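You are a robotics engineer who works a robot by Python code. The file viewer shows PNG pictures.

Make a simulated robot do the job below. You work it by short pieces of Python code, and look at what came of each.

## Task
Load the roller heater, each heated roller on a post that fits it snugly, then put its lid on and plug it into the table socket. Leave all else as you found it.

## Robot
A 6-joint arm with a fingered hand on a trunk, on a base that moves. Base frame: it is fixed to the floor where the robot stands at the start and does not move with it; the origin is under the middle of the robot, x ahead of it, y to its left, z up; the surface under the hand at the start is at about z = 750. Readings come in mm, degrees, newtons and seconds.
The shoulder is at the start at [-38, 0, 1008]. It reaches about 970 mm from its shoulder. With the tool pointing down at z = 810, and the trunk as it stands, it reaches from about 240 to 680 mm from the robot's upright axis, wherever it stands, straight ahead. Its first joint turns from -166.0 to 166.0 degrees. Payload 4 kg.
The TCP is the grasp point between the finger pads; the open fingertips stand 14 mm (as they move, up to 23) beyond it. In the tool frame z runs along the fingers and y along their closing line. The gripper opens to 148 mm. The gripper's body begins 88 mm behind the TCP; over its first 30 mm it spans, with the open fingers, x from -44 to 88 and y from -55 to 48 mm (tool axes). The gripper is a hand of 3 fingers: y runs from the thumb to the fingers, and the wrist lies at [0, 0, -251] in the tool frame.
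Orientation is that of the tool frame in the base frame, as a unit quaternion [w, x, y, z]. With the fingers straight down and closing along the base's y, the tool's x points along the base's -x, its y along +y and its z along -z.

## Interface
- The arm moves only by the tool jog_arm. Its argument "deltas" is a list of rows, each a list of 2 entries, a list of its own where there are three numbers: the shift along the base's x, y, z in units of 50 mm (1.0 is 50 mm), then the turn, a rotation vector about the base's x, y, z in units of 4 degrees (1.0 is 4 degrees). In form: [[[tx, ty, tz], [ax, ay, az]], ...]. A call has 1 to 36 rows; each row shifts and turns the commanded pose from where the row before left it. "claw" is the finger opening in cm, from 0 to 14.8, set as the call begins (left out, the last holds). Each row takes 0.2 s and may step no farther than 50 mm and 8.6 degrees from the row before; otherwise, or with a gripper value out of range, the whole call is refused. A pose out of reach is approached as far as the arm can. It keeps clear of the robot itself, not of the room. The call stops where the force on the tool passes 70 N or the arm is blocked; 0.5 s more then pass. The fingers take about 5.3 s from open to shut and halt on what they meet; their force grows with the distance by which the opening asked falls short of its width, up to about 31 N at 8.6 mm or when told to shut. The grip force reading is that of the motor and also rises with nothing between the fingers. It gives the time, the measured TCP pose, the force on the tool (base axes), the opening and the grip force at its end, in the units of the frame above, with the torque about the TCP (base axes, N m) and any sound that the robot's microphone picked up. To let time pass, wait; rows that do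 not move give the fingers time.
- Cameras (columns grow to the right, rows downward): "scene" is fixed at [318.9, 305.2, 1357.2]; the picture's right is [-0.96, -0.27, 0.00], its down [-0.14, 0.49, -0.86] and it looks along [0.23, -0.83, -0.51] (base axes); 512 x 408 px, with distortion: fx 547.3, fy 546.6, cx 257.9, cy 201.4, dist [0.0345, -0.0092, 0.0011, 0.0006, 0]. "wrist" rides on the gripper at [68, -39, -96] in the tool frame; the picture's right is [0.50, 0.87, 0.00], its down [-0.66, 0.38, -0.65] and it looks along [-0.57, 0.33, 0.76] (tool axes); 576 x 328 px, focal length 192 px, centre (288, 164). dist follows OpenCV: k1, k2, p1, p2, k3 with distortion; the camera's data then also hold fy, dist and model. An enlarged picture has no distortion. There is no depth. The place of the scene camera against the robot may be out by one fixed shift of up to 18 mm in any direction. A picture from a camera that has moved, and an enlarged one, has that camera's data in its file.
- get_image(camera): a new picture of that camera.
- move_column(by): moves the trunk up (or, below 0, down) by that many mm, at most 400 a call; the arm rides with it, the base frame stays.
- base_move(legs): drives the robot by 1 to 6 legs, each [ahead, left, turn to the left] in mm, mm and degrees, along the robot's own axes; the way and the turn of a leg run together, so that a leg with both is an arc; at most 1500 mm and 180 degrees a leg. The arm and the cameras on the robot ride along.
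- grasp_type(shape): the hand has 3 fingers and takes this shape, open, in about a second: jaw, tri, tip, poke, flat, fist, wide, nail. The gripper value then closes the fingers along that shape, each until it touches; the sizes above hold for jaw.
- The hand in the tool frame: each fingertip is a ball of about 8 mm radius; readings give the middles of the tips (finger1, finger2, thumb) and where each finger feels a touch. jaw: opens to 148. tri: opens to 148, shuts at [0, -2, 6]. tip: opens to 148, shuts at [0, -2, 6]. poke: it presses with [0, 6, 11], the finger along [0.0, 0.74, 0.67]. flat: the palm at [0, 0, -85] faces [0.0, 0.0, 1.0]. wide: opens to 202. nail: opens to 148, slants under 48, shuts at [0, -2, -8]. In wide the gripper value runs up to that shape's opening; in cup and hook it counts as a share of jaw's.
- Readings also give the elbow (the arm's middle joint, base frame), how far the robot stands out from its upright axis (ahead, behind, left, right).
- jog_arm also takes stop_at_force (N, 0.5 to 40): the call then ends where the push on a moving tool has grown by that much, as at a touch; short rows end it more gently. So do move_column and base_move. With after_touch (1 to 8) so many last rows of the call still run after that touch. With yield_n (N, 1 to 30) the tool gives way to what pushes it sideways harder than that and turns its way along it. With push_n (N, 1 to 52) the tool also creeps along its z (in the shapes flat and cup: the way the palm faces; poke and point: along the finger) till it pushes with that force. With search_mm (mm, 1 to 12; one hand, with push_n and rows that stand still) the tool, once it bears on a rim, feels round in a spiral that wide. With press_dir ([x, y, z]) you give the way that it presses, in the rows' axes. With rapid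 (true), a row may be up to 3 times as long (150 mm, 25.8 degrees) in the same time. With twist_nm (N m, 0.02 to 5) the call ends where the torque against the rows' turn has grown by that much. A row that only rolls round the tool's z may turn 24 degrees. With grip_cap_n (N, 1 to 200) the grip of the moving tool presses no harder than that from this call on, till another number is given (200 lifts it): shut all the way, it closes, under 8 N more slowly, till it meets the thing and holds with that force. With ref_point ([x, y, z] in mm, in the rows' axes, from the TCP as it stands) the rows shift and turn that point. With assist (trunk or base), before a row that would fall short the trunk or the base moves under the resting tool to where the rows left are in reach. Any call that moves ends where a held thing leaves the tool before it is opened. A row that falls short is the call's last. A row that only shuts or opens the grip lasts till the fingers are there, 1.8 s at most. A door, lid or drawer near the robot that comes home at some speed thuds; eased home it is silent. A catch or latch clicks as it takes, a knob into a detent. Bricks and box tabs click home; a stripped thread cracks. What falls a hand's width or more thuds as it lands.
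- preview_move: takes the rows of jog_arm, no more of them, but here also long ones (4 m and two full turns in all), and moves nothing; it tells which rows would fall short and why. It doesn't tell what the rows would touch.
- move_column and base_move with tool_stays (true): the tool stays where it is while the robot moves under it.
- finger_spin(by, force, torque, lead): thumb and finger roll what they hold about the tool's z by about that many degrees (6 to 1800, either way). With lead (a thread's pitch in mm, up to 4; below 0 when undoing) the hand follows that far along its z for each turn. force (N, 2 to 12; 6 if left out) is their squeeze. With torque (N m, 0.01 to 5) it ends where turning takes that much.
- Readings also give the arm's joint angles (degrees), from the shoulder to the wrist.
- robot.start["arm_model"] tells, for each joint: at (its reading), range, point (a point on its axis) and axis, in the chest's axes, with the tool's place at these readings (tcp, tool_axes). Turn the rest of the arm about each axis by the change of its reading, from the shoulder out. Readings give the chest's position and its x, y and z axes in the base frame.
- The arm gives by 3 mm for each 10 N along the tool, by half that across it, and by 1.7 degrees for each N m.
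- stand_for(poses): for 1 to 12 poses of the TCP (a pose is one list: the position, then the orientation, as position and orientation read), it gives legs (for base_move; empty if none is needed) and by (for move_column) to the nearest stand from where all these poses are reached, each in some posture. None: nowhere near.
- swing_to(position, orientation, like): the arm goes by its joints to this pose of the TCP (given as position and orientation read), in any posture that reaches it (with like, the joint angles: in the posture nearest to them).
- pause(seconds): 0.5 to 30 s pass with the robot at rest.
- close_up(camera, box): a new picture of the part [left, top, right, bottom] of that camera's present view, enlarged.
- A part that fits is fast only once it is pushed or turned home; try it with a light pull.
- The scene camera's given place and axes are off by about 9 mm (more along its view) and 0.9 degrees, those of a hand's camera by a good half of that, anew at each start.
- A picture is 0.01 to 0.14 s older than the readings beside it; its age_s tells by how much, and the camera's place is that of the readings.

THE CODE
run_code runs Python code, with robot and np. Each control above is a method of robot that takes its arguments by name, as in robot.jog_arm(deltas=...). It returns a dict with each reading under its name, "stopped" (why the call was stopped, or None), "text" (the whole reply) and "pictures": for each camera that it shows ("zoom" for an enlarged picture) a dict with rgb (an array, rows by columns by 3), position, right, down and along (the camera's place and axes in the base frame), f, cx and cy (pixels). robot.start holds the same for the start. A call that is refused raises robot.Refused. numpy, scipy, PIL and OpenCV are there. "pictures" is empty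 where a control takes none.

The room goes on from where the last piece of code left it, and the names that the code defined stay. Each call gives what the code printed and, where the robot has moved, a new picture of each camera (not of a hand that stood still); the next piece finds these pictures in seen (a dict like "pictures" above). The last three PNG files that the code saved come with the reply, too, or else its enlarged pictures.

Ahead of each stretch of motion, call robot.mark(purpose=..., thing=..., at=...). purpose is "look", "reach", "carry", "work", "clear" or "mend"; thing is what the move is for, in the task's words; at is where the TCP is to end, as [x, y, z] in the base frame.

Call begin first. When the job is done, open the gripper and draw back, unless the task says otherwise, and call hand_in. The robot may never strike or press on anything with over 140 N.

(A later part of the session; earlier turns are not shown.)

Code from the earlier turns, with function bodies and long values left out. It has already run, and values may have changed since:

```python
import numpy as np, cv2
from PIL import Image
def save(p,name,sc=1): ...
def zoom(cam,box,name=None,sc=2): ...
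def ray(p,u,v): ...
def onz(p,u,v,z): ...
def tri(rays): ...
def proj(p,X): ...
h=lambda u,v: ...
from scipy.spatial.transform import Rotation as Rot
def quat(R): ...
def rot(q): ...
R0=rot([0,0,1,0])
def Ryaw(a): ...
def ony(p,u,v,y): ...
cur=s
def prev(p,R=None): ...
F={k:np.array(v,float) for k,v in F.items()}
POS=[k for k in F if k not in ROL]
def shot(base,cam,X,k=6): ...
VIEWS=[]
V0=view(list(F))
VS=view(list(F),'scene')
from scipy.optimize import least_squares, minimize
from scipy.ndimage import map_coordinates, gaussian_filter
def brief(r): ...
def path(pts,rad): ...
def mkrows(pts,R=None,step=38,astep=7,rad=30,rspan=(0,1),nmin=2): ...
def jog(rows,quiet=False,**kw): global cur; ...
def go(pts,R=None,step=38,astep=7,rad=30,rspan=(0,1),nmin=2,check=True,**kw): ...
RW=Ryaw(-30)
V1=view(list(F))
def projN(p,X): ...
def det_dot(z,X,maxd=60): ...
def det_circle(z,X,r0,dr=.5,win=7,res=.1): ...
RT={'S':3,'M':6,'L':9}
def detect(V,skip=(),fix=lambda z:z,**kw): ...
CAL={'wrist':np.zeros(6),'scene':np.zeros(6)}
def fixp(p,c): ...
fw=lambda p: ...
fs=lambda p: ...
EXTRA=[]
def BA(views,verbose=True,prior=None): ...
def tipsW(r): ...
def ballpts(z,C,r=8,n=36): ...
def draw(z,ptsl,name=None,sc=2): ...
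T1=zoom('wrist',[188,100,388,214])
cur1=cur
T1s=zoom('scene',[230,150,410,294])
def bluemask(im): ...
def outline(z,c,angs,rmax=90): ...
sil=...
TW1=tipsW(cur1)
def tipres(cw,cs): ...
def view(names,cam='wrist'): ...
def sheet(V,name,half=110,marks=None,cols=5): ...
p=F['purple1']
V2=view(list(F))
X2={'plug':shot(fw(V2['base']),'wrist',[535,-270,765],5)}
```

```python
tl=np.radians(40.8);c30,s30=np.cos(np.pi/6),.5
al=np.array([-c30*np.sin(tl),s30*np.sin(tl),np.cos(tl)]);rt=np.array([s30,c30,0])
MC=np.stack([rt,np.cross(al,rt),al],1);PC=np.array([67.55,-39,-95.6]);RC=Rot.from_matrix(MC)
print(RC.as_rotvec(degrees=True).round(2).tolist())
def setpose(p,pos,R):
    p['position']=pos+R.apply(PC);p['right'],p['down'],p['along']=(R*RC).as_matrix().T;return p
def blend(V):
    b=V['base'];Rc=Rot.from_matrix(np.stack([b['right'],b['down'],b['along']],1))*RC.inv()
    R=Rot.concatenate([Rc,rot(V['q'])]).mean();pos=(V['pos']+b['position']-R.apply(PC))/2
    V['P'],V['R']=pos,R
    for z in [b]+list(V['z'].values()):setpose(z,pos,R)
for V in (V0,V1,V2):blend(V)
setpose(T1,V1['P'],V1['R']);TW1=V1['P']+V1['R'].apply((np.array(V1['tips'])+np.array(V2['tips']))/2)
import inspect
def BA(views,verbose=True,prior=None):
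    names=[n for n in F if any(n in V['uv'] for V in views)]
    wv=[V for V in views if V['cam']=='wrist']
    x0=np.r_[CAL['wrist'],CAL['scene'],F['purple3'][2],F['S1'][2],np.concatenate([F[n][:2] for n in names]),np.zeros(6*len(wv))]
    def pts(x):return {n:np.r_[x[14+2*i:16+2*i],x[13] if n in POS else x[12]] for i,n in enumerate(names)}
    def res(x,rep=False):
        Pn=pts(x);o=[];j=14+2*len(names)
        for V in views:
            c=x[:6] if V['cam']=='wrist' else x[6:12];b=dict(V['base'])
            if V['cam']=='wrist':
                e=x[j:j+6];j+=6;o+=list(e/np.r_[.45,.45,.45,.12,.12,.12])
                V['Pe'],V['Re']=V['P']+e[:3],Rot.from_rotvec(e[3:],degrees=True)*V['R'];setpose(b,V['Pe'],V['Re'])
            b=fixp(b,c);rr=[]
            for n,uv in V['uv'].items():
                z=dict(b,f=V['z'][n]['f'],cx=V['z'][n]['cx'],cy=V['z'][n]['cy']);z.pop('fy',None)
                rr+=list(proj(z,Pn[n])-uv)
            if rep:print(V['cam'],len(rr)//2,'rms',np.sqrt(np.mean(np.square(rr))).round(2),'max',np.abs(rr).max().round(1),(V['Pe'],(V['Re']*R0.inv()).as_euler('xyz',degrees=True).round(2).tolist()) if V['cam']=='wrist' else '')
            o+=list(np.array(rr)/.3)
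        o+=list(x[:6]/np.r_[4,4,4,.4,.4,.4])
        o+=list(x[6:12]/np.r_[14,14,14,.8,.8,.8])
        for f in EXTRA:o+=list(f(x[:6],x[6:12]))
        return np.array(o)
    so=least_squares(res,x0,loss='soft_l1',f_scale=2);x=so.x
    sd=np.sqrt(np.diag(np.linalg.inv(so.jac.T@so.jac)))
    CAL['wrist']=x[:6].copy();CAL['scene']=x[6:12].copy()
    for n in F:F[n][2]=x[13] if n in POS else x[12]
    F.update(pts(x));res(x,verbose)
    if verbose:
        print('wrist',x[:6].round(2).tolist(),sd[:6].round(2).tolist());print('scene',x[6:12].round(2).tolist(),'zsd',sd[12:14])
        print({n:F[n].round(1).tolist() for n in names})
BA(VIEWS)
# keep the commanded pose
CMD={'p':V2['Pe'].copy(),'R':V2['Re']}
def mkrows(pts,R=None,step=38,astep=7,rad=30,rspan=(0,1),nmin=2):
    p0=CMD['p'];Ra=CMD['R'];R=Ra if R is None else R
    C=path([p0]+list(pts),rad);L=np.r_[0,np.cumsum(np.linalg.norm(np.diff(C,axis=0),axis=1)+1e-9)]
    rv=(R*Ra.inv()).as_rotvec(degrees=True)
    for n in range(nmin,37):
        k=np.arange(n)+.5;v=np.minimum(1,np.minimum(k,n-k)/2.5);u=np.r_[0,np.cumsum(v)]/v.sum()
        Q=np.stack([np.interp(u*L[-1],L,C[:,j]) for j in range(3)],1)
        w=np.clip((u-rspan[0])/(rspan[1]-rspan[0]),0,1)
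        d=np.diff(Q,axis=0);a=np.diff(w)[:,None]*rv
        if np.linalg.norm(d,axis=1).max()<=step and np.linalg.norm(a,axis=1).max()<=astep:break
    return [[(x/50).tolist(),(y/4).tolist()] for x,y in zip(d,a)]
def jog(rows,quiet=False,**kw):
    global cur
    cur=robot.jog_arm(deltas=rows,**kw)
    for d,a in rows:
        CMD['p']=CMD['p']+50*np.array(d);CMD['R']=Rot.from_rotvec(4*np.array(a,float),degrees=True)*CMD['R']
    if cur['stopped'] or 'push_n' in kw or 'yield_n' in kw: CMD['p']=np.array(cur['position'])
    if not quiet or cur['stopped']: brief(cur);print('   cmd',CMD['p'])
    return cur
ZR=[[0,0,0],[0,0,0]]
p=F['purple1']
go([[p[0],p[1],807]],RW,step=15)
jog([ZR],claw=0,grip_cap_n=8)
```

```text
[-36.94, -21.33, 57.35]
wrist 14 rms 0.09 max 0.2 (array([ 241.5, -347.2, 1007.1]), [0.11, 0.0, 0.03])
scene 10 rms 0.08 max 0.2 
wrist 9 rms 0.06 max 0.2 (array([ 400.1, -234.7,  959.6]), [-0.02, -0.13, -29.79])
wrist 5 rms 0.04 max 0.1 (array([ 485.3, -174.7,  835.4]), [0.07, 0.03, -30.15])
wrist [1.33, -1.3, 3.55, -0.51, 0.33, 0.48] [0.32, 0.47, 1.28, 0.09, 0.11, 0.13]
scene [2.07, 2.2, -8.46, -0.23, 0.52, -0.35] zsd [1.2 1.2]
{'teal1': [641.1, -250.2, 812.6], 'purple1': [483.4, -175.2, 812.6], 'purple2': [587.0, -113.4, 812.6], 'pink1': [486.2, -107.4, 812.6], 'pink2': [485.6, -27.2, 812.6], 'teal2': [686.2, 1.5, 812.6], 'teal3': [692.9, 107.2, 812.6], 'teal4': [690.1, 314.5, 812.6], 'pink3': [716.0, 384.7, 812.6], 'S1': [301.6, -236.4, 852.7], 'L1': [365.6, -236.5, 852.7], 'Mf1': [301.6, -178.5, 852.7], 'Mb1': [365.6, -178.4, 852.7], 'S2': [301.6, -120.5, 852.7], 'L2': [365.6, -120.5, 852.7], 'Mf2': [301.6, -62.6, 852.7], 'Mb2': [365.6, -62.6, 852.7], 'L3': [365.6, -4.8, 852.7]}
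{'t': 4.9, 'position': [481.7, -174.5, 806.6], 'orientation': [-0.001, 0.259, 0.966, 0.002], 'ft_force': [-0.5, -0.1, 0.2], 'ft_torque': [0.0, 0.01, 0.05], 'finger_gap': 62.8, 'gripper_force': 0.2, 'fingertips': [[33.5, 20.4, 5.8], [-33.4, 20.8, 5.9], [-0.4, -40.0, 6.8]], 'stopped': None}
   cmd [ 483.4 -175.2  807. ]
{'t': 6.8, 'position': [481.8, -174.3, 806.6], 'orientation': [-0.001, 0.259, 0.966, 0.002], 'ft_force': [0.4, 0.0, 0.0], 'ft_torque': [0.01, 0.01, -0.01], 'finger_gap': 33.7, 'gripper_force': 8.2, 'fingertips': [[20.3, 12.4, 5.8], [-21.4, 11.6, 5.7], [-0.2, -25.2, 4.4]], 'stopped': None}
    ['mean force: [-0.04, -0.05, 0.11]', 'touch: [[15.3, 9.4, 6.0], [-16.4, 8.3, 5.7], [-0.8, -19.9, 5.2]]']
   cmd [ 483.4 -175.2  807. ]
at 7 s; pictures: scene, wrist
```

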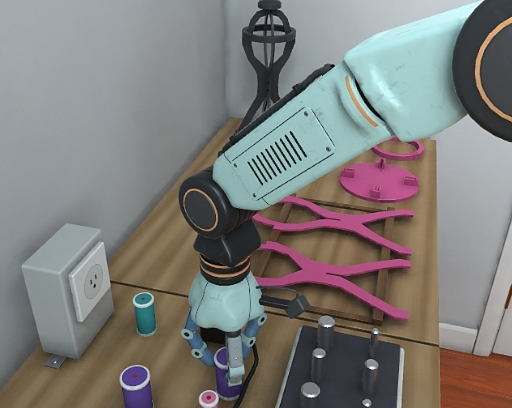

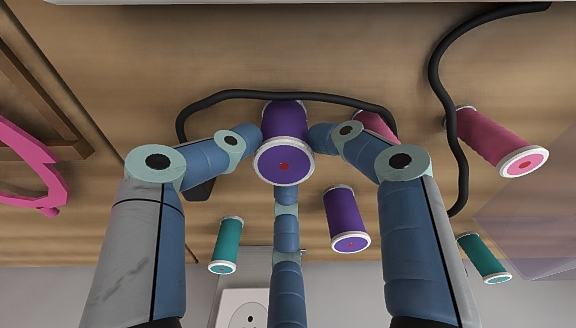

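```python
def look(skip=(),names=None,add=True,win=3,sh=None):
    V=view([n for n in (names or F) if n not in skip and n not in GONE]);blend(V)
    mk=detect(V,fix=fw,win=win)
    # drop outliers / occluded
    for n in list(V['uv']):
        z=fw(V['z'][n]);o,d=ray(z,*V['uv'][n]);e=np.linalg.norm(np.cross(F[n]-o,d))
        if e>3.5 or (n in POS and (V['info'][n][1]<2.0 or abs(V['info'][n][0]-RT[n[0]])>.25)):
            V['uv'].pop(n);mk.pop(n)
    if sh and V['z']:sheet(V,sh,marks=mk)
    if add and len(V['uv'])>=2:VIEWS.append(V)
    return V
def detect(V,skip=(),fix=lambda z:z,**kw):
    V['uv']={};mk={};V['info']={}
    for n,z in V['z'].items():
        if n in skip: continue
        z=fix(z)
        if n in POS:
            uv,r,sc_,pts=det_circle(z,F[n],RT[n[0]],dr=.25,**kw);V['info'][n]=(r,sc_)
            V['uv'][n]=uv;mk[n]=np.vstack([pts,uv])
        else:
            uv=det_dot(z,F[n])
            if uv is not None:V['uv'][n]=uv;mk[n]=uv
    return mk
GONE={'purple1'}
V3=look();BA(VIEWS)
G0=zoom('wrist',[216,100,360,190])
z=fw(setpose(G0,V3['Pe'],V3['Re']));uv=det_dot(z,F['purple1']);print('dot after grip',onz(z,*uv,F['purple1'][2]))
q=F['L1'];robot.mark(purpose='carry',thing='large purple roller',at=[q[0],q[1],855])
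c=CMD['p'];go([[c[0],c[1],928],[q[0],q[1],928],[q[0],q[1],916]],RW,rad=[55,12],grip_cap_n=14)
H=zoom('wrist',[216,75,360,195],'a.png')
HS=shot(fs(VS['base']),'scene',q+[0,0,20],5);save(HS,'b.png',2)
```

```text
wrist 14 rms 0.1 max 0.3 (array([ 241.5, -347.2, 1007.1]), [0.1, -0.04, 0.02])
scene 10 rms 0.06 max 0.1 
wrist 9 rms 0.05 max 0.2 (array([ 400.1, -234.4,  959.7]), [-0.01, -0.15, -29.81])
wrist 5 rms 0.2 max 0.3 (array([ 485.3, -174.2,  835.5]), [0.05, 0.0, -30.18])
wrist 4 rms 0.26 max 0.5 (array([ 483. , -175.2,  807.1]), [0.19, 0.26, -30.03])
wrist [1.12, -1.25, 3.5, -0.49, 0.42, 0.45] [0.31, 0.46, 1.27, 0.08, 0.11, 0.12]
scene [2.49, 2.06, -9.32, -0.24, 0.47, -0.39] zsd [1.2 1.2]
{'teal1': [641.2, -249.5, 812.6], 'purple1': [483.4, -174.7, 812.6], 'purple2': [587.0, -112.8, 812.6], 'pink1': [486.1, -106.8, 812.6], 'pink2': [485.4, -26.5, 812.6], 'teal2': [686.3, 2.5, 812.6], 'teal3': [693.0, 108.3, 812.6], 'teal4': [690.2, 316.4, 812.6], 'pink3': [716.2, 387.0, 812.6], 'S1': [301.5, -236.3, 852.7], 'L1': [365.6, -236.2, 852.7], 'Mf1': [301.5, -178.2, 852.7], 'Mb1': [365.5, -178.1, 852.7], 'S2': [301.4, -120.3, 852.7], 'L2': [365.4, -120.1, 852.7], 'Mf2': [301.3, -62.2, 852.7], 'Mb2': [365.4, -62.1, 852.7], 'L3': [365.3, -4.2, 852.7]}
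dot after grip [ 484.1 -175.7  812.6]
{'t': 9.0, 'position': [364.4, -236.4, 915.7], 'orientation': [-0.001, 0.259, 0.966, 0.002], 'ft_force': [0.1, -0.3, -1.1], 'ft_torque': [0.02, 0.04, 0.04], 'finger_gap': 33.5, 'gripper_force': 13.8, 'fingertips': [[20.4, 10.6, 4.8], [-19.1, 12.1, 5.7], [-0.2, -25.2, 4.4]], 'stopped': None}
    ['touch: [[15.4, 9.0, 6.3], [-16.5, 7.6, 6.0], [-0.7, -19.6, 4.8]]']
   cmd [ 365.6 -236.2  916. ]
at 9 s; pictures: scene, wrist, a.png, b.png
```

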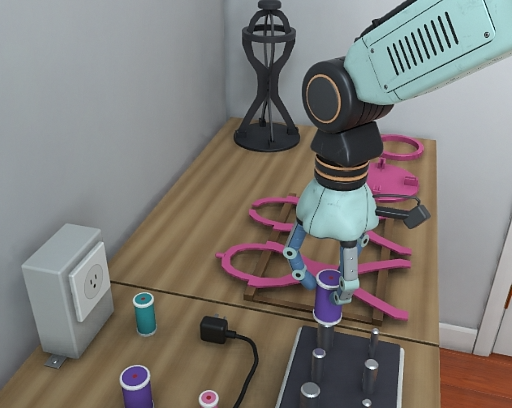

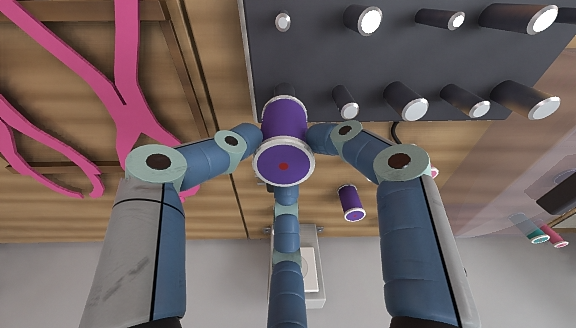

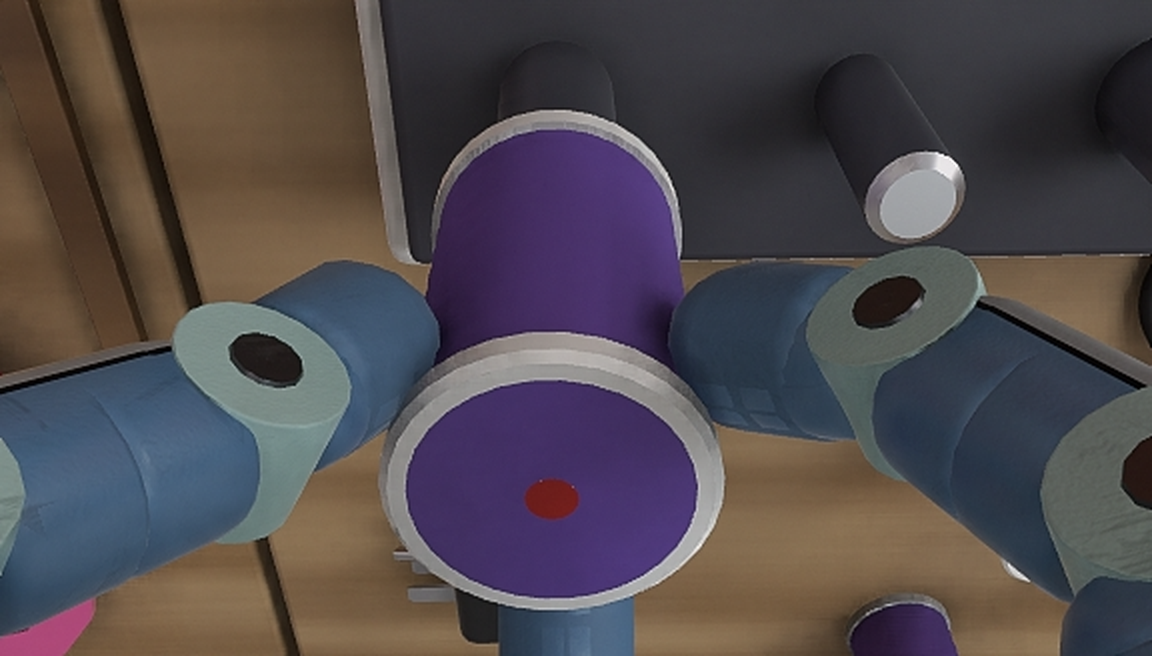

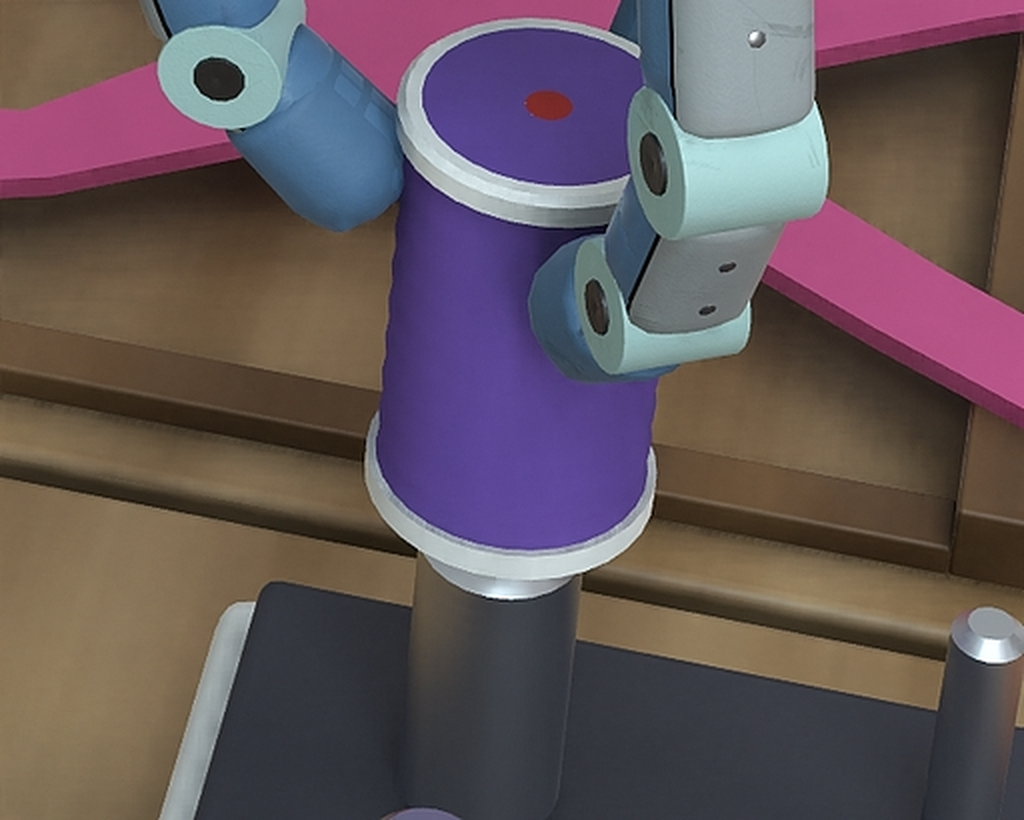

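```python
V4=look(skip=('L1',),sh='c.png');BA(VIEWS)
def circ(C,r,n=48):
    th=np.linspace(0,2*np.pi,n,endpoint=False);return np.array(C)+r*np.stack([np.cos(th),np.sin(th),0*th],1)
z=fw(setpose(H,V4['Pe'],V4['Re']));zs=fs(HS)
top0=V4['Pe']+[0,0,5.5]
T,e=tri([ray(z,*det_dot(z,top0)),ray(zs,*det_dot(zs,top0))]);print('top',T,e,'post',F['L1'])
q=F['L1']
M=[circ(T+[0,0,-57.5],19),circ(T+[0,0,-61],19),circ(T+[0,0,-2],19),circ([q[0],q[1],795],11),circ(np.r_[F['Mb1'][:2],795],8)]
draw(H,[projN(z,m) for m in M],'a.png');draw(HS,[projN(zs,m) for m in M],'b.png');
```

```text
wrist 14 rms 0.1 max 0.3 (array([ 241.5, -347.2, 1007. ]), [0.1, -0.04, 0.04])
scene 10 rms 0.09 max 0.1 
wrist 9 rms 0.08 max 0.2 (array([ 400.1, -234.5,  959.6]), [-0.01, -0.14, -29.8])
wrist 5 rms 0.19 max 0.3 (array([ 485.2, -174.2,  835.5]), [0.03, 0.01, -30.17])
wrist 4 rms 0.27 max 0.5 (array([ 482.9, -175.2,  807. ]), [0.18, 0.27, -30.02])
wrist 11 rms 0.08 max 0.2 (array([ 364.7, -236.1,  916.3]), [0.24, 0.12, -30.16])
wrist [1.14, -1.26, 3.44, -0.5, 0.41, 0.46] [0.3, 0.44, 1.24, 0.07, 0.1, 0.11]
scene [2.44, 2.22, -9.39, -0.23, 0.48, -0.39] zsd [1.1 1.1]
{'teal1': [641.2, -249.5, 812.6], 'purple1': [483.3, -174.7, 812.6], 'purple2': [587.0, -112.8, 812.6], 'pink1': [486.1, -106.8, 812.6], 'pink2': [485.3, -26.5, 812.6], 'teal2': [686.3, 2.5, 812.6], 'teal3': [692.9, 108.3, 812.6], 'teal4': [690.4, 316.7, 812.6], 'pink3': [716.5, 387.4, 812.6], 'S1': [301.5, -236.3, 852.6], 'L1': [365.5, -236.2, 852.6], 'Mf1': [301.4, -178.2, 852.6], 'Mb1': [365.5, -178.1, 852.6], 'S2': [301.4, -120.2, 852.6], 'L2': [365.4, -120.1, 852.6], 'Mf2': [301.3, -62.2, 852.6], 'Mb2': [365.3, -62.1, 852.6], 'L3': [365.2, -4.2, 852.6]}
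top [ 365.  -237.   923.3] [0.2751988378051792, 0.2751988378051481] post [ 365.5 -236.2  852.6]
at 9 s; pictures: c.png, a.png, b.png
```

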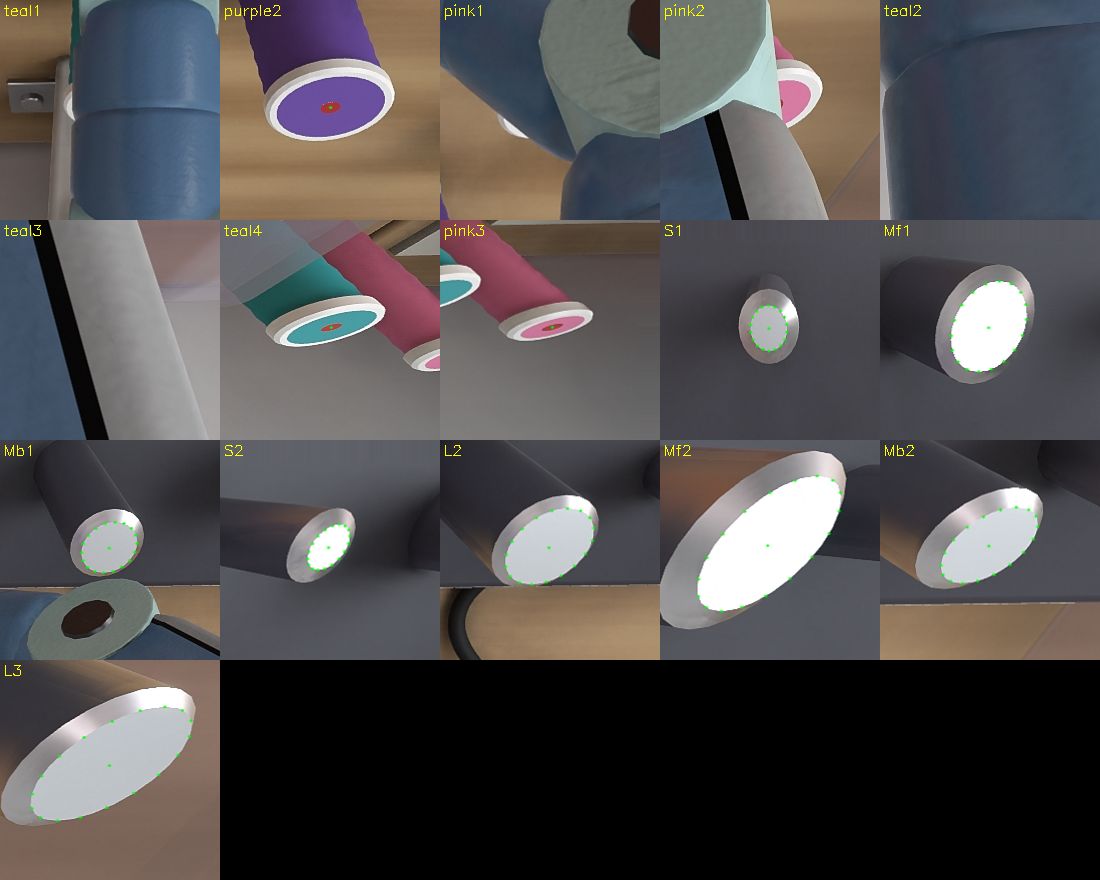

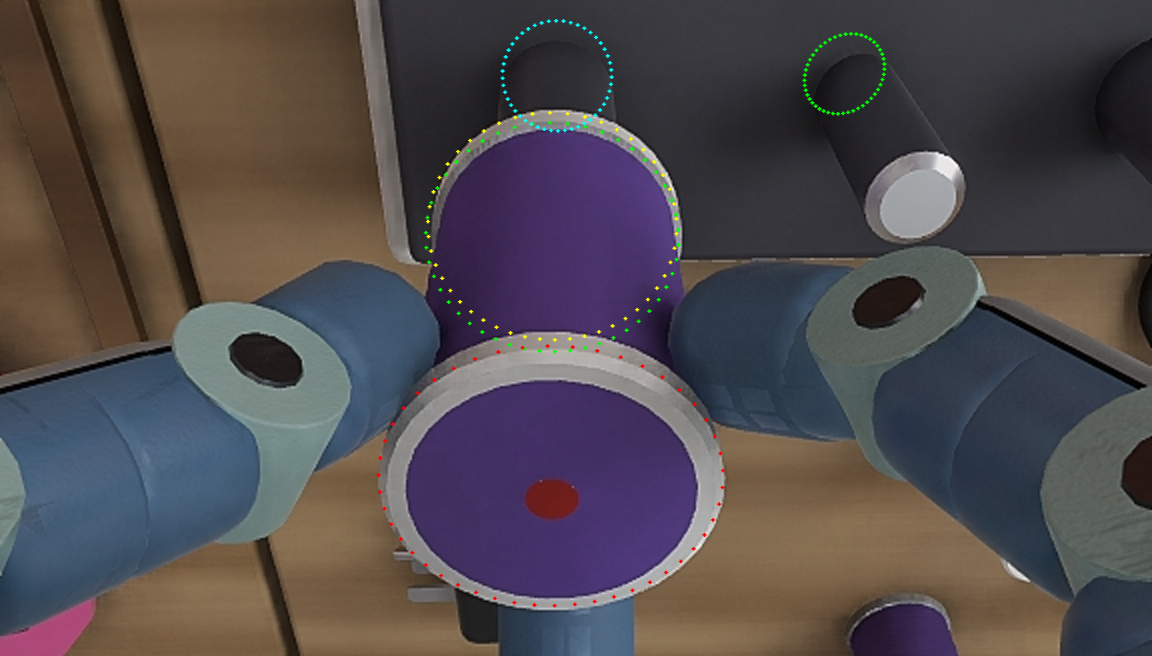

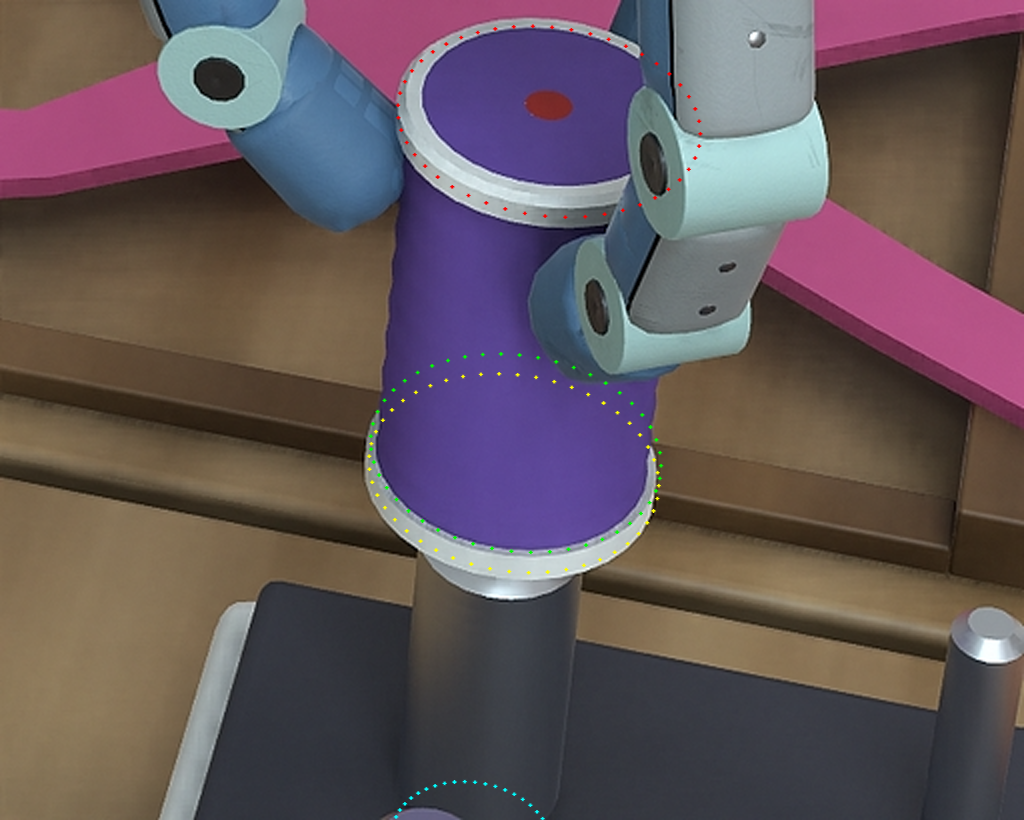

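```python
o,d=ray(z,556/2,41/2);print('deck',o+d*(F['L1'][0]-11-o[0])/d[0])
c=CMD['p'];go([[c[0]+.2,c[1]+.4,859]],RW,step=5,stop_at_force=4)
HS=shot(fs(VS['base']),'scene',q+[0,0,-10],5);save(HS,'b.png',2)
```

```text
deck [ 354.5 -236.1  807.1]
{'t': 12.3, 'position': [364.4, -235.4, 862.1], 'orientation': [-0.001, 0.259, 0.966, 0.002], 'ft_force': [0.7, 0.0, 1.7], 'ft_torque': [0.03, 0.02, -0.03], 'finger_gap': 33.5, 'gripper_force': 14.2, 'fingertips': [[20.4, 10.6, 4.8], [-20.2, 11.3, 5.8], [-0.2, -25.2, 4.4]], 'stopped': "stopped in row 14: the force on the tool changed by as much as was asked; the commanded pose now lies on the row's line, as far along as the tool got"}
    ['touch: [[15.0, 8.7, 4.7], [-17.8, 7.3, 5.9], [-1.5, -20.0, 5.1]]', "stopped in row 14: the force on the tool changed by as much as was asked; the commanded pose now lies on the row's line, as far along as the tool got"]
   cmd [ 364.4 -235.4  862.1]
at 12 s; pictures: scene, wrist, b.png
```

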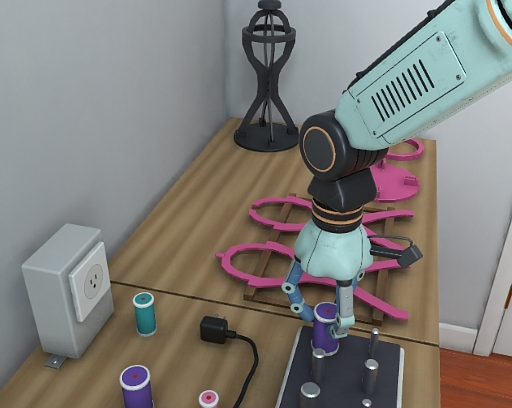

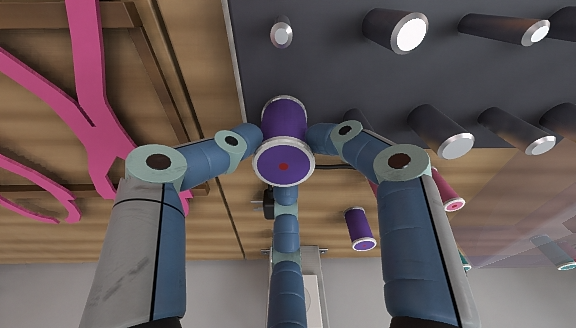

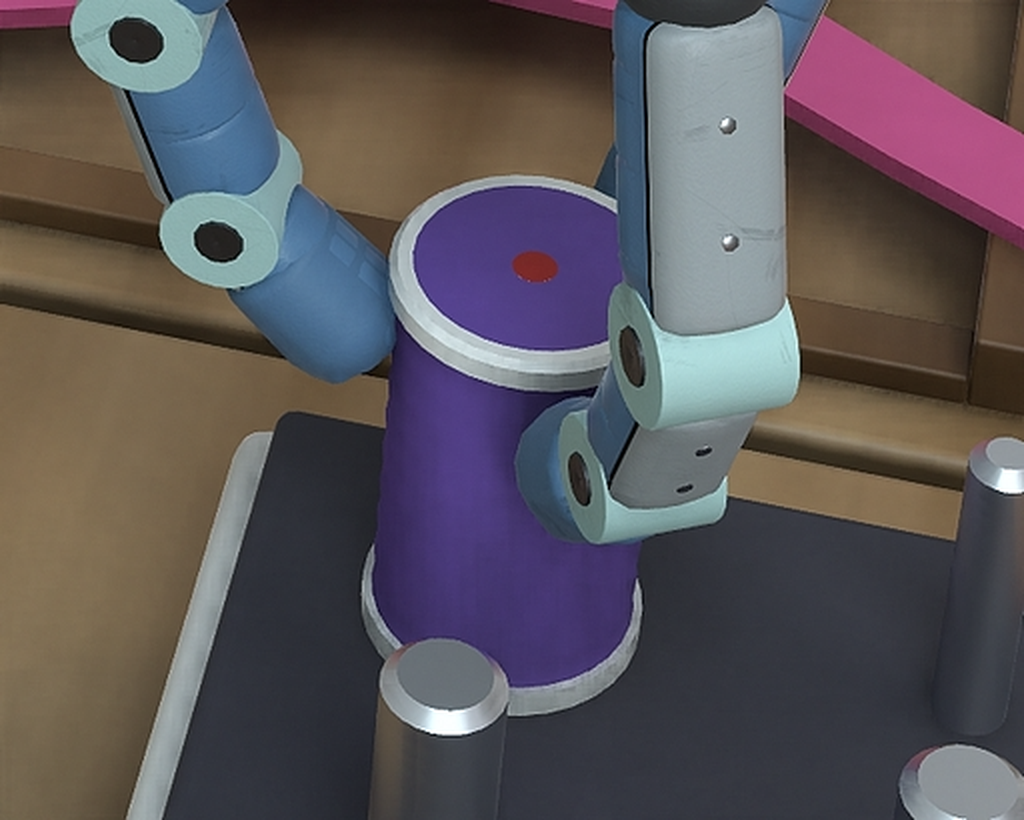

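```python
def jog(rows,quiet=False,**kw):
    global cur
    cur=robot.jog_arm(deltas=rows,**kw)
    import re
    m=re.search(r'row (\d+)',cur['stopped'] or '');k=int(m.group(1)) if m else len(rows)
    Ps=[CMD['p']];Rs=[CMD['R']]
    for d,a in rows[:k]:
        for _ in range(20):
            Ps.append(Ps[-1]+2.5*np.array(d));Rs.append(Rot.from_rotvec(.2*np.array(a,float),degrees=True)*Rs[-1])
    i=-1
    if cur['stopped']: i=int(np.argmin(np.linalg.norm(np.array(Ps)-cur['position'],axis=1)))
    CMD['p'],CMD['R']=Ps[i],Rs[i]
    if 'push_n' in kw or 'yield_n' in kw: CMD['p']=np.array(cur['position'])
    if not quiet or cur['stopped']: brief(cur);print('   cmd',CMD['p'])
    return cur
CMD['p']=np.array([365.8,-235.8,862.1])
OFF=np.array([-.7,-.6,0])   # roller axis in the tool frame
def tcp_for(X,R,z): 
    p=np.array(X)-R.apply(OFF);return np.array([p[0],p[1],z])
def up(p,z): return np.array([p[0],p[1],z])
def checkroller(n):
    V=look(names=[n],add=False);z=fw(V['z'][n]);X=onz(z,*det_dot(z,F[n]),F[n][2])
    print(n,'seen',X,'in tool',V['R'].inv().apply(X-V['P']),'tcp',V['P']);return V,X
robot.mark(purpose='clear',thing='large purple roller',at=up(CMD['p'],895).tolist())
jog([ZR],claw=4.8,grip_cap_n=8)
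p=tcp_for(F['pink1'],RW,806.5);robot.mark(purpose='reach',thing='small pink roller',at=p.tolist())
go([up(CMD['p'],900),up(p,885),p],RW,rad=[15,45])
checkroller('pink1');
```

```text
{'t': 13.3, 'position': [364.2, -235.5, 861.8], 'orientation': [-0.001, 0.259, 0.966, 0.002], 'ft_force': [0.1, 0.1, -0.3], 'ft_torque': [0.02, 0.01, 0.03], 'finger_gap': 49.0, 'gripper_force': 0.0, 'fingertips': [[28.6, 15.9, 5.9], [-28.0, 16.2, 6.3], [-0.2, -32.6, 4.8]], 'stopped': None}
    ['mean force: [0.38, 0.26, 0.55]']
   cmd [ 365.8 -235.8  862.1]
{'t': 15.8, 'position': [485.8, -105.5, 806.1], 'orientation': [-0.001, 0.259, 0.966, 0.002], 'ft_force': [0.0, 0.2, 0.1], 'ft_torque': [0.03, -0.02, 0.02], 'finger_gap': 48.9, 'gripper_force': 0.0, 'fingertips': [[28.6, 15.9, 5.9], [-28.0, 16.2, 6.3], [-0.2, -32.6, 4.8]], 'stopped': None}
   cmd [ 485.8 -105.9  806.5]
pink1 seen [ 485.9 -107.1  812.6] in tool [-1.3 -0.4 -6.3] tcp [ 485.  -106.1  806.3]
at 16 s; pictures: scene, wrist, 155_zoom.png
```

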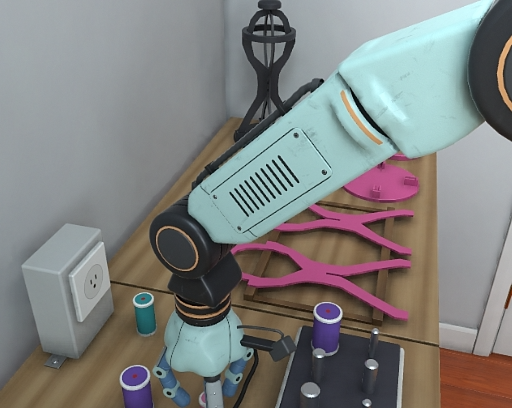

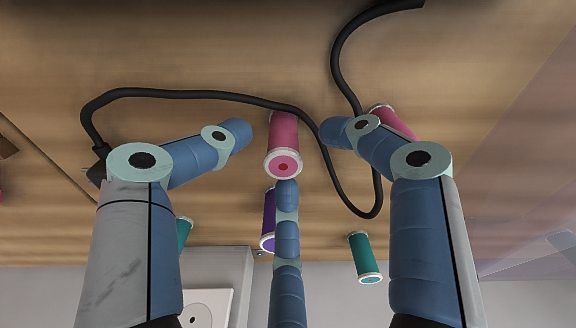

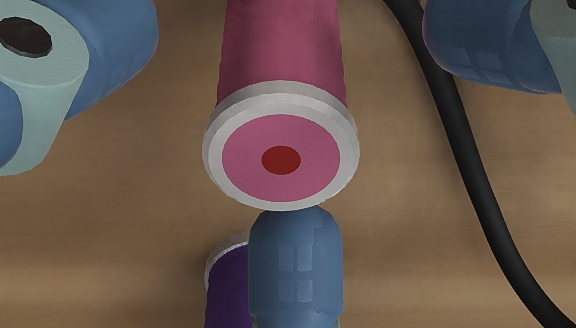

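```python
RD={'pu':16,'te':12.5,'pi':9}
def arcfit(z,X,r,angs,win=2.5,pol=0):
    I=gaussian_filter(z['rgb'].astype(float).min(2),.7)
    c=np.arange(-win,win+.01,.1);cx,cy=np.meshgrid(c,c);u=np.stack([np.cos(angs),np.sin(angs),0*angs],1)
    C=np.stack([X[0]+cx,X[1]+cy,0*cx+X[2]],-1)[:,:,None,:]
    def sm(rr):
        uv=projN(z,C+rr*u);return map_coordinates(I,[uv[...,1],uv[...,0]],order=1,mode='nearest')
    d=sm(r-.25)-sm(r+.25);d=np.abs(d) if pol==0 else np.maximum(pol*d,0)
    S=np.sqrt(d).mean(-1);i=np.unravel_index(S.argmax(),S.shape);return C[i][0],S[i]
def inhand(n,post,name='a.png',ba=True):
    V=look(skip=(post,));
    if len(V['uv'])>=2: BA(VIEWS,False)
    else: V['Pe'],V['Re']=V['P'],V['R']
    H=zoom('wrist',[216,85,360,195]);z=fw(setpose(H,V['Pe'],V['Re']));rd=RD[n[:2]]
    T=V['Pe']+[0,0,6.5];T=onz(z,*det_dot(z,T),T[2])
    uv,r,sc_,_=det_circle(z,T,rd,dr=.5,win=1.5);T2=z['position']+(onz(z,*uv,T[2])-z['position'])*rd/r
    a0=np.arctan2(*(z['position']-T)[1::-1]);B,sb=arcfit(z,T+[0,0,-62],rd+2.9,a0+np.radians(np.linspace(-70,70,29)),win=3.5,pol=1)
    print('marks',len(V['uv']),'tcp',V['Pe'],'top',T,T2,'bottom',B,round(sb,1),'post',F[post],'-> err',(B-F[post])[:2])
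    draw(H,[projN(z,circ(B,rd+2.9)),projN(z,circ(T,rd)),projN(z,circ(up(F[post],807),RT[post[0]]+2))],name,sc=1.5)
    return B-F[post]
def carry(n,post,R=RW,via=()):
    GONE.add(n);q=tcp_for(F[post],R,915);robot.mark(purpose='carry',thing=NAME[n[:2]],at=up(q,861).tolist())
    go([up(CMD['p'],936)]+list(via)+[up(q,936),q],R,rad=[50]+[60]*len(via)+[18],grip_cap_n=14,rspan=(.15,.9))
NAME={'pu':'large purple roller','te':'medium teal roller','pi':'small pink roller'}
GONE.add('L1')
jog([ZR],claw=0,grip_cap_n=8)
carry('pink1','S2')
e=inhand('pink1','S2')
save(shot(fs(VS['base']),'scene',F['S2']+[0,0,20],5),'b.png',1.5)
```

```text
{'t': 17.5, 'position': [485.9, -105.6, 805.7], 'orientation': [-0.001, 0.259, 0.966, 0.002], 'ft_force': [-0.7, -0.4, -0.6], 'ft_torque': [0.0, 0.02, -0.01], 'finger_gap': 18.0, 'gripper_force': 5.8, 'fingertips': [[15.0, 7.6, 6.0], [-13.5, 10.1, 6.5], [0.3, -18.6, 5.8]], 'stopped': None}
    ['mean force: [0.08, -0.21, -0.03]', 'touch: [[10.2, 4.8, 5.3], [-10.3, 5.8, 5.5], [-1.6, -11.8, 6.2]]']
   cmd [ 485.8 -105.9  806.5]
{'t': 20.1, 'position': [300.3, -119.8, 914.9], 'orientation': [-0.001, 0.259, 0.966, 0.002], 'ft_force': [0.3, 0.3, 0.3], 'ft_torque': [0.02, -0.04, -0.02], 'finger_gap': 18.6, 'gripper_force': 10.1, 'fingertips': [[14.5, 8.0, 4.9], [-15.5, 8.7, 5.9], [0.3, -18.6, 5.8]], 'stopped': None}
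    ['touch: [[7.8, 4.9, 4.6], [-10.4, 4.9, 6.0], [-1.5, -12.3, 5.9]]']
   cmd [ 301.  -119.4  915. ]
marks 8 tcp [ 300.2 -119.1  914.9] top [ 302.2 -120.   921.4] [ 302.6 -120.1  921.2] bottom [ 300.7 -118.4  859.4] 8.9 post [ 301.5 -120.4  852.7] -> err [-0.8  2. ]
at 20 s; pictures: scene, wrist, a.png, b.png
```

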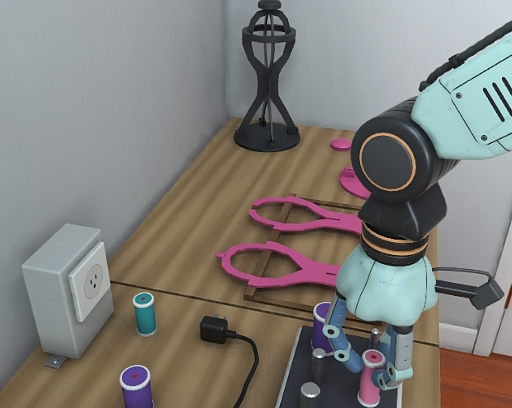

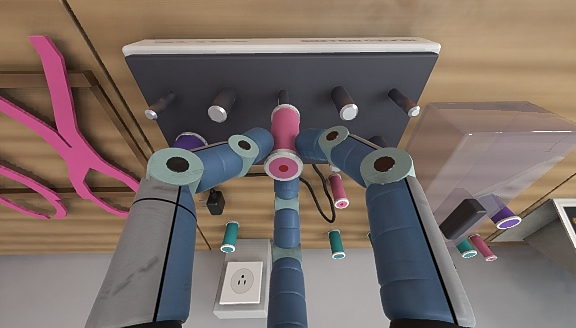

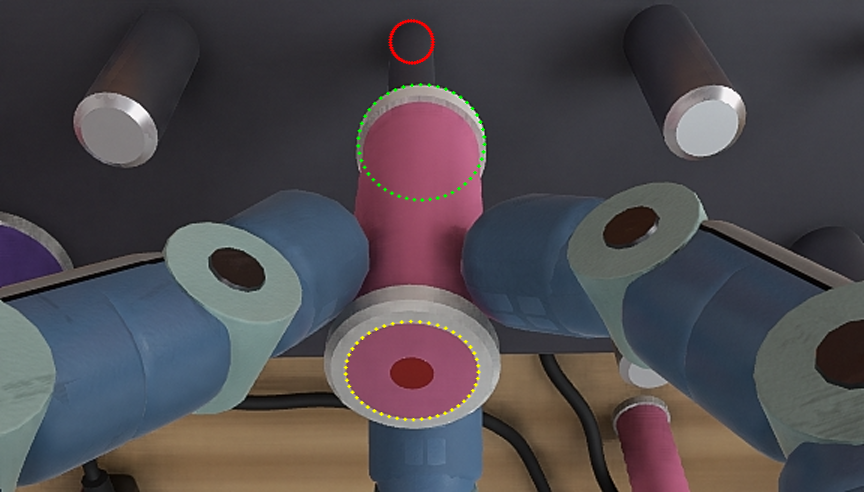

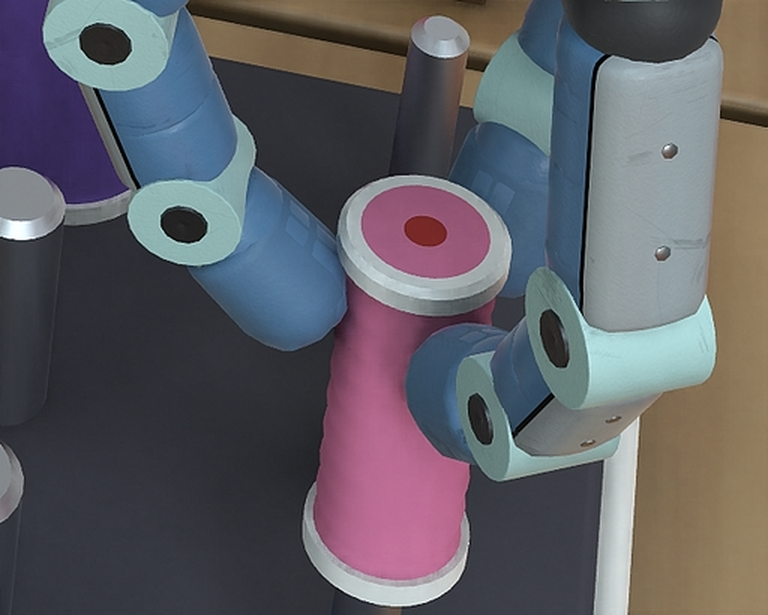

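```python
def wz(box,V=None,name=None,sc=2):
    z=zoom('wrist',box,name,sc);V=V or VIEWS[-1];z['V']=V;return z
def cz(z):
    V=z['V'];return fw(setpose(dict(z),V.get('Pe',V['P']),V.get('Re',V['R'])))
LID1=wz([390,85,576,245],name='b.png');HT1=wz([110,20,450,200],name='c.png');SK1=wz([190,250,290,310])
def seat(eb,et,R=RW,zend=858):
    c=CMD['p'].copy();a=up(c-.85*eb,c[2]-6);b=up(c-.6*et-.4*eb,zend)
    go([a,b],R,step=5,rad=3,stop_at_force=5)
seat(e,np.array([.8,.4,0]))
```

```text
{'t': 23.6, 'position': [300.4, -119.7, 860.4], 'orientation': [0.0, 0.259, 0.966, 0.001], 'ft_force': [0.0, 0.0, 1.9], 'ft_torque': [0.03, 0.02, 0.01], 'finger_gap': 18.5, 'gripper_force': 13.8, 'fingertips': [[14.3, 7.5, 5.0], [-15.5, 8.7, 5.9], [-0.3, -16.8, 6.5]], 'stopped': "stopped in row 14: the force on the tool changed by as much as was asked; the commanded pose now lies on the row's line, as far along as the tool got"}
    ['touch: [[9.1, 5.1, 4.8], [-10.4, 4.3, 5.6], [-0.4, -12.3, 6.3]]', "stopped in row 14: the force on the tool changed by as much as was asked; the commanded pose now lies on the row's line, as far along as the tool got"]
   cmd [ 300.9 -120.4  860.3]
at 24 s; pictures: scene, wrist, b.png, c.png
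```

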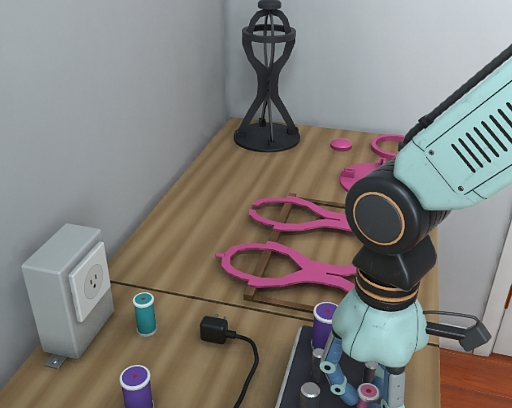

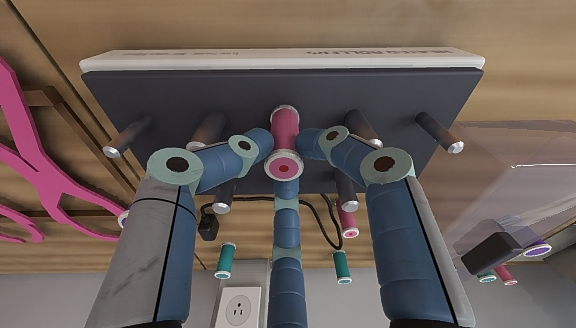

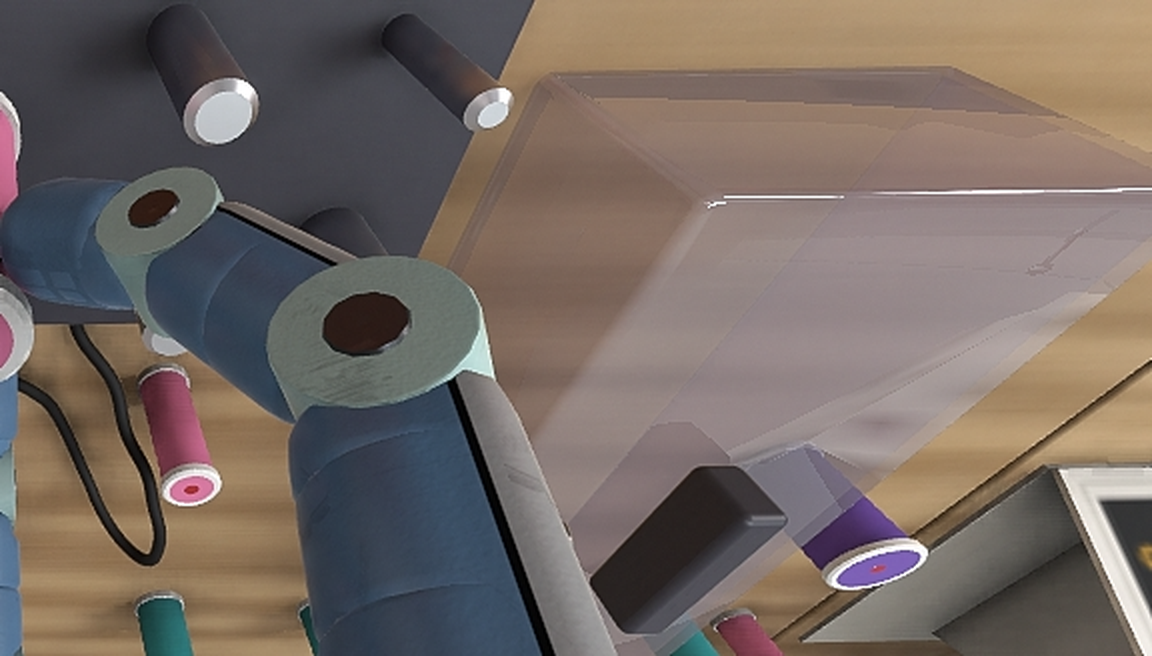

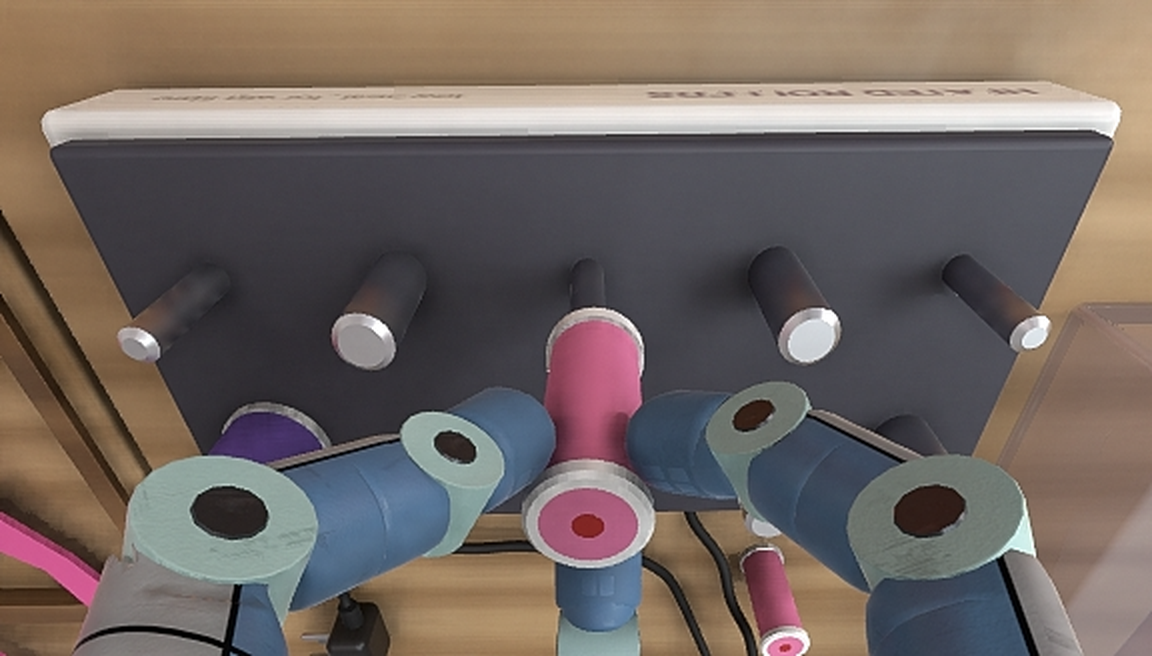

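```python
def nextroller(prevn,n,claw,R=RW,via=(),zup=900,zov=885,zend=806.5,claw2=None):
    robot.mark(purpose='clear',thing=NAME[prevn[:2]],at=up(CMD['p'],zup).tolist())
    jog([ZR],claw=claw,grip_cap_n=8,quiet=True)
    p=tcp_for(F[n],R,zend);robot.mark(purpose='reach',thing=NAME[n[:2]],at=up(p,806.5).tolist())
    go([up(CMD['p'],zup)]+list(via)+[up(p,zov),p],R,rad=[15]+[50]*len(via)+[45],rspan=(.12,.75))
    V,X=checkroller(n);return (V['R'].inv().apply(X-V['P'])-OFF)[:2]
def inhand2(n,post,name='a.png'):
    global ET
    V=look(skip=(post,));
    if len(V['uv'])>=2: BA(VIEWS,False)
    else: V['Pe'],V['Re']=V['P'],V['R']
    H=zoom('wrist',[216,85,360,195]);z=fw(setpose(H,V['Pe'],V['Re']));rd=RD[n[:2]]
    T=V['Pe']+[0,0,6.5];T=onz(z,*det_dot(z,T),T[2])
    uv,r,sc_,_=det_circle(z,T,rd,dr=.5,win=1.5);T2=z['position']+(onz(z,*uv,T[2])-z['position'])*rd/r
    a0=np.arctan2(*(z['position']-T)[1::-1]);B,sb=arcfit(z,T+[0,0,-62],rd+2.9,a0+np.radians(np.linspace(-70,70,29)),win=4.5,pol=1)
    print('marks',len(V['uv']),'tcp',V['Pe'],'top',T,T2,'bottom',B,round(sb,1),'post',F[post],'-> err',(B-F[post])[:2],(T-F[post])[:2])
    draw(H,[projN(z,circ(B,rd+2.9)),projN(z,circ(T,rd)),projN(z,circ(up(F[post],807),RT[post[0]]+2))],name,sc=1.5)
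    return B-F[post],T-F[post]
GONE.add('S2')
V5=look();HT2=wz([60,20,500,200],V5)
er=nextroller('pink1','pink2',3.8)
assert np.linalg.norm(er)<2
jog([ZR],claw=0,grip_cap_n=8)
carry('pink2','S3')
eb,et=inhand2('pink2','S3')
```

```text
{'t': 27.3, 'position': [484.2, -25.5, 805.2], 'orientation': [-0.001, 0.259, 0.966, 0.002], 'ft_force': [-0.5, 0.7, 0.0], 'ft_torque': [-0.02, -0.01, 0.0], 'finger_gap': 37.6, 'gripper_force': 0.0, 'fingertips': [[23.9, 12.8, 6.5], [-22.4, 13.7, 6.1], [0.1, -27.4, 5.6]], 'stopped': None}
   cmd [485.  -26.  806.5]
pink2 seen [484.4 -26.5 812.8] in tool [-1.6 -0.5 -6.6] tcp [483.2 -25.2 806.2]
{'t': 28.8, 'position': [484.1, -25.5, 805.6], 'orientation': [-0.001, 0.259, 0.966, 0.002], 'ft_force': [-0.2, 0.0, 0.0], 'ft_torque': [-0.03, -0.02, -0.01], 'finger_gap': 15.7, 'gripper_force': 5.8, 'fingertips': [[13.7, 7.4, 6.0], [-15.8, 10.6, 6.6], [-0.3, -17.5, 6.0]], 'stopped': None}
    ['mean force: [-0.03, -0.09, 0.26]', 'touch: [[9.0, 6.4, 6.0], [-10.6, 6.4, 6.8], [-1.7, -11.5, 5.8]]']
   cmd [485.  -26.  806.5]
{'t': 31.4, 'position': [304.8, -7.6, 916.1], 'orientation': [-0.001, 0.259, 0.966, 0.002], 'ft_force': [0.1, 0.7, -0.8], 'ft_torque': [0.03, 0.02, -0.01], 'finger_gap': 15.6, 'gripper_force': 9.7, 'fingertips': [[13.2, 8.2, 6.6], [-15.8, 10.6, 6.6], [-0.3, -17.5, 6.0]], 'stopped': None}
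    ['touch: [[8.5, 4.5, 6.5], [-11.7, 5.9, 7.5], [-0.7, -10.4, 6.1]]']
   cmd [306.1  -8.3 915. ]
marks 6 tcp [304.9  -7.9 916.4] top [306.6  -8.4 922.9] [308.9  -8.4 920.4] bottom [305.7  -7.3 860.9] 7.7 post [306.4  -9.2 852.5] -> err [-0.7  1.9] [0.2 0.8]
at 31 s; pictures: scene, wrist, a.png
```

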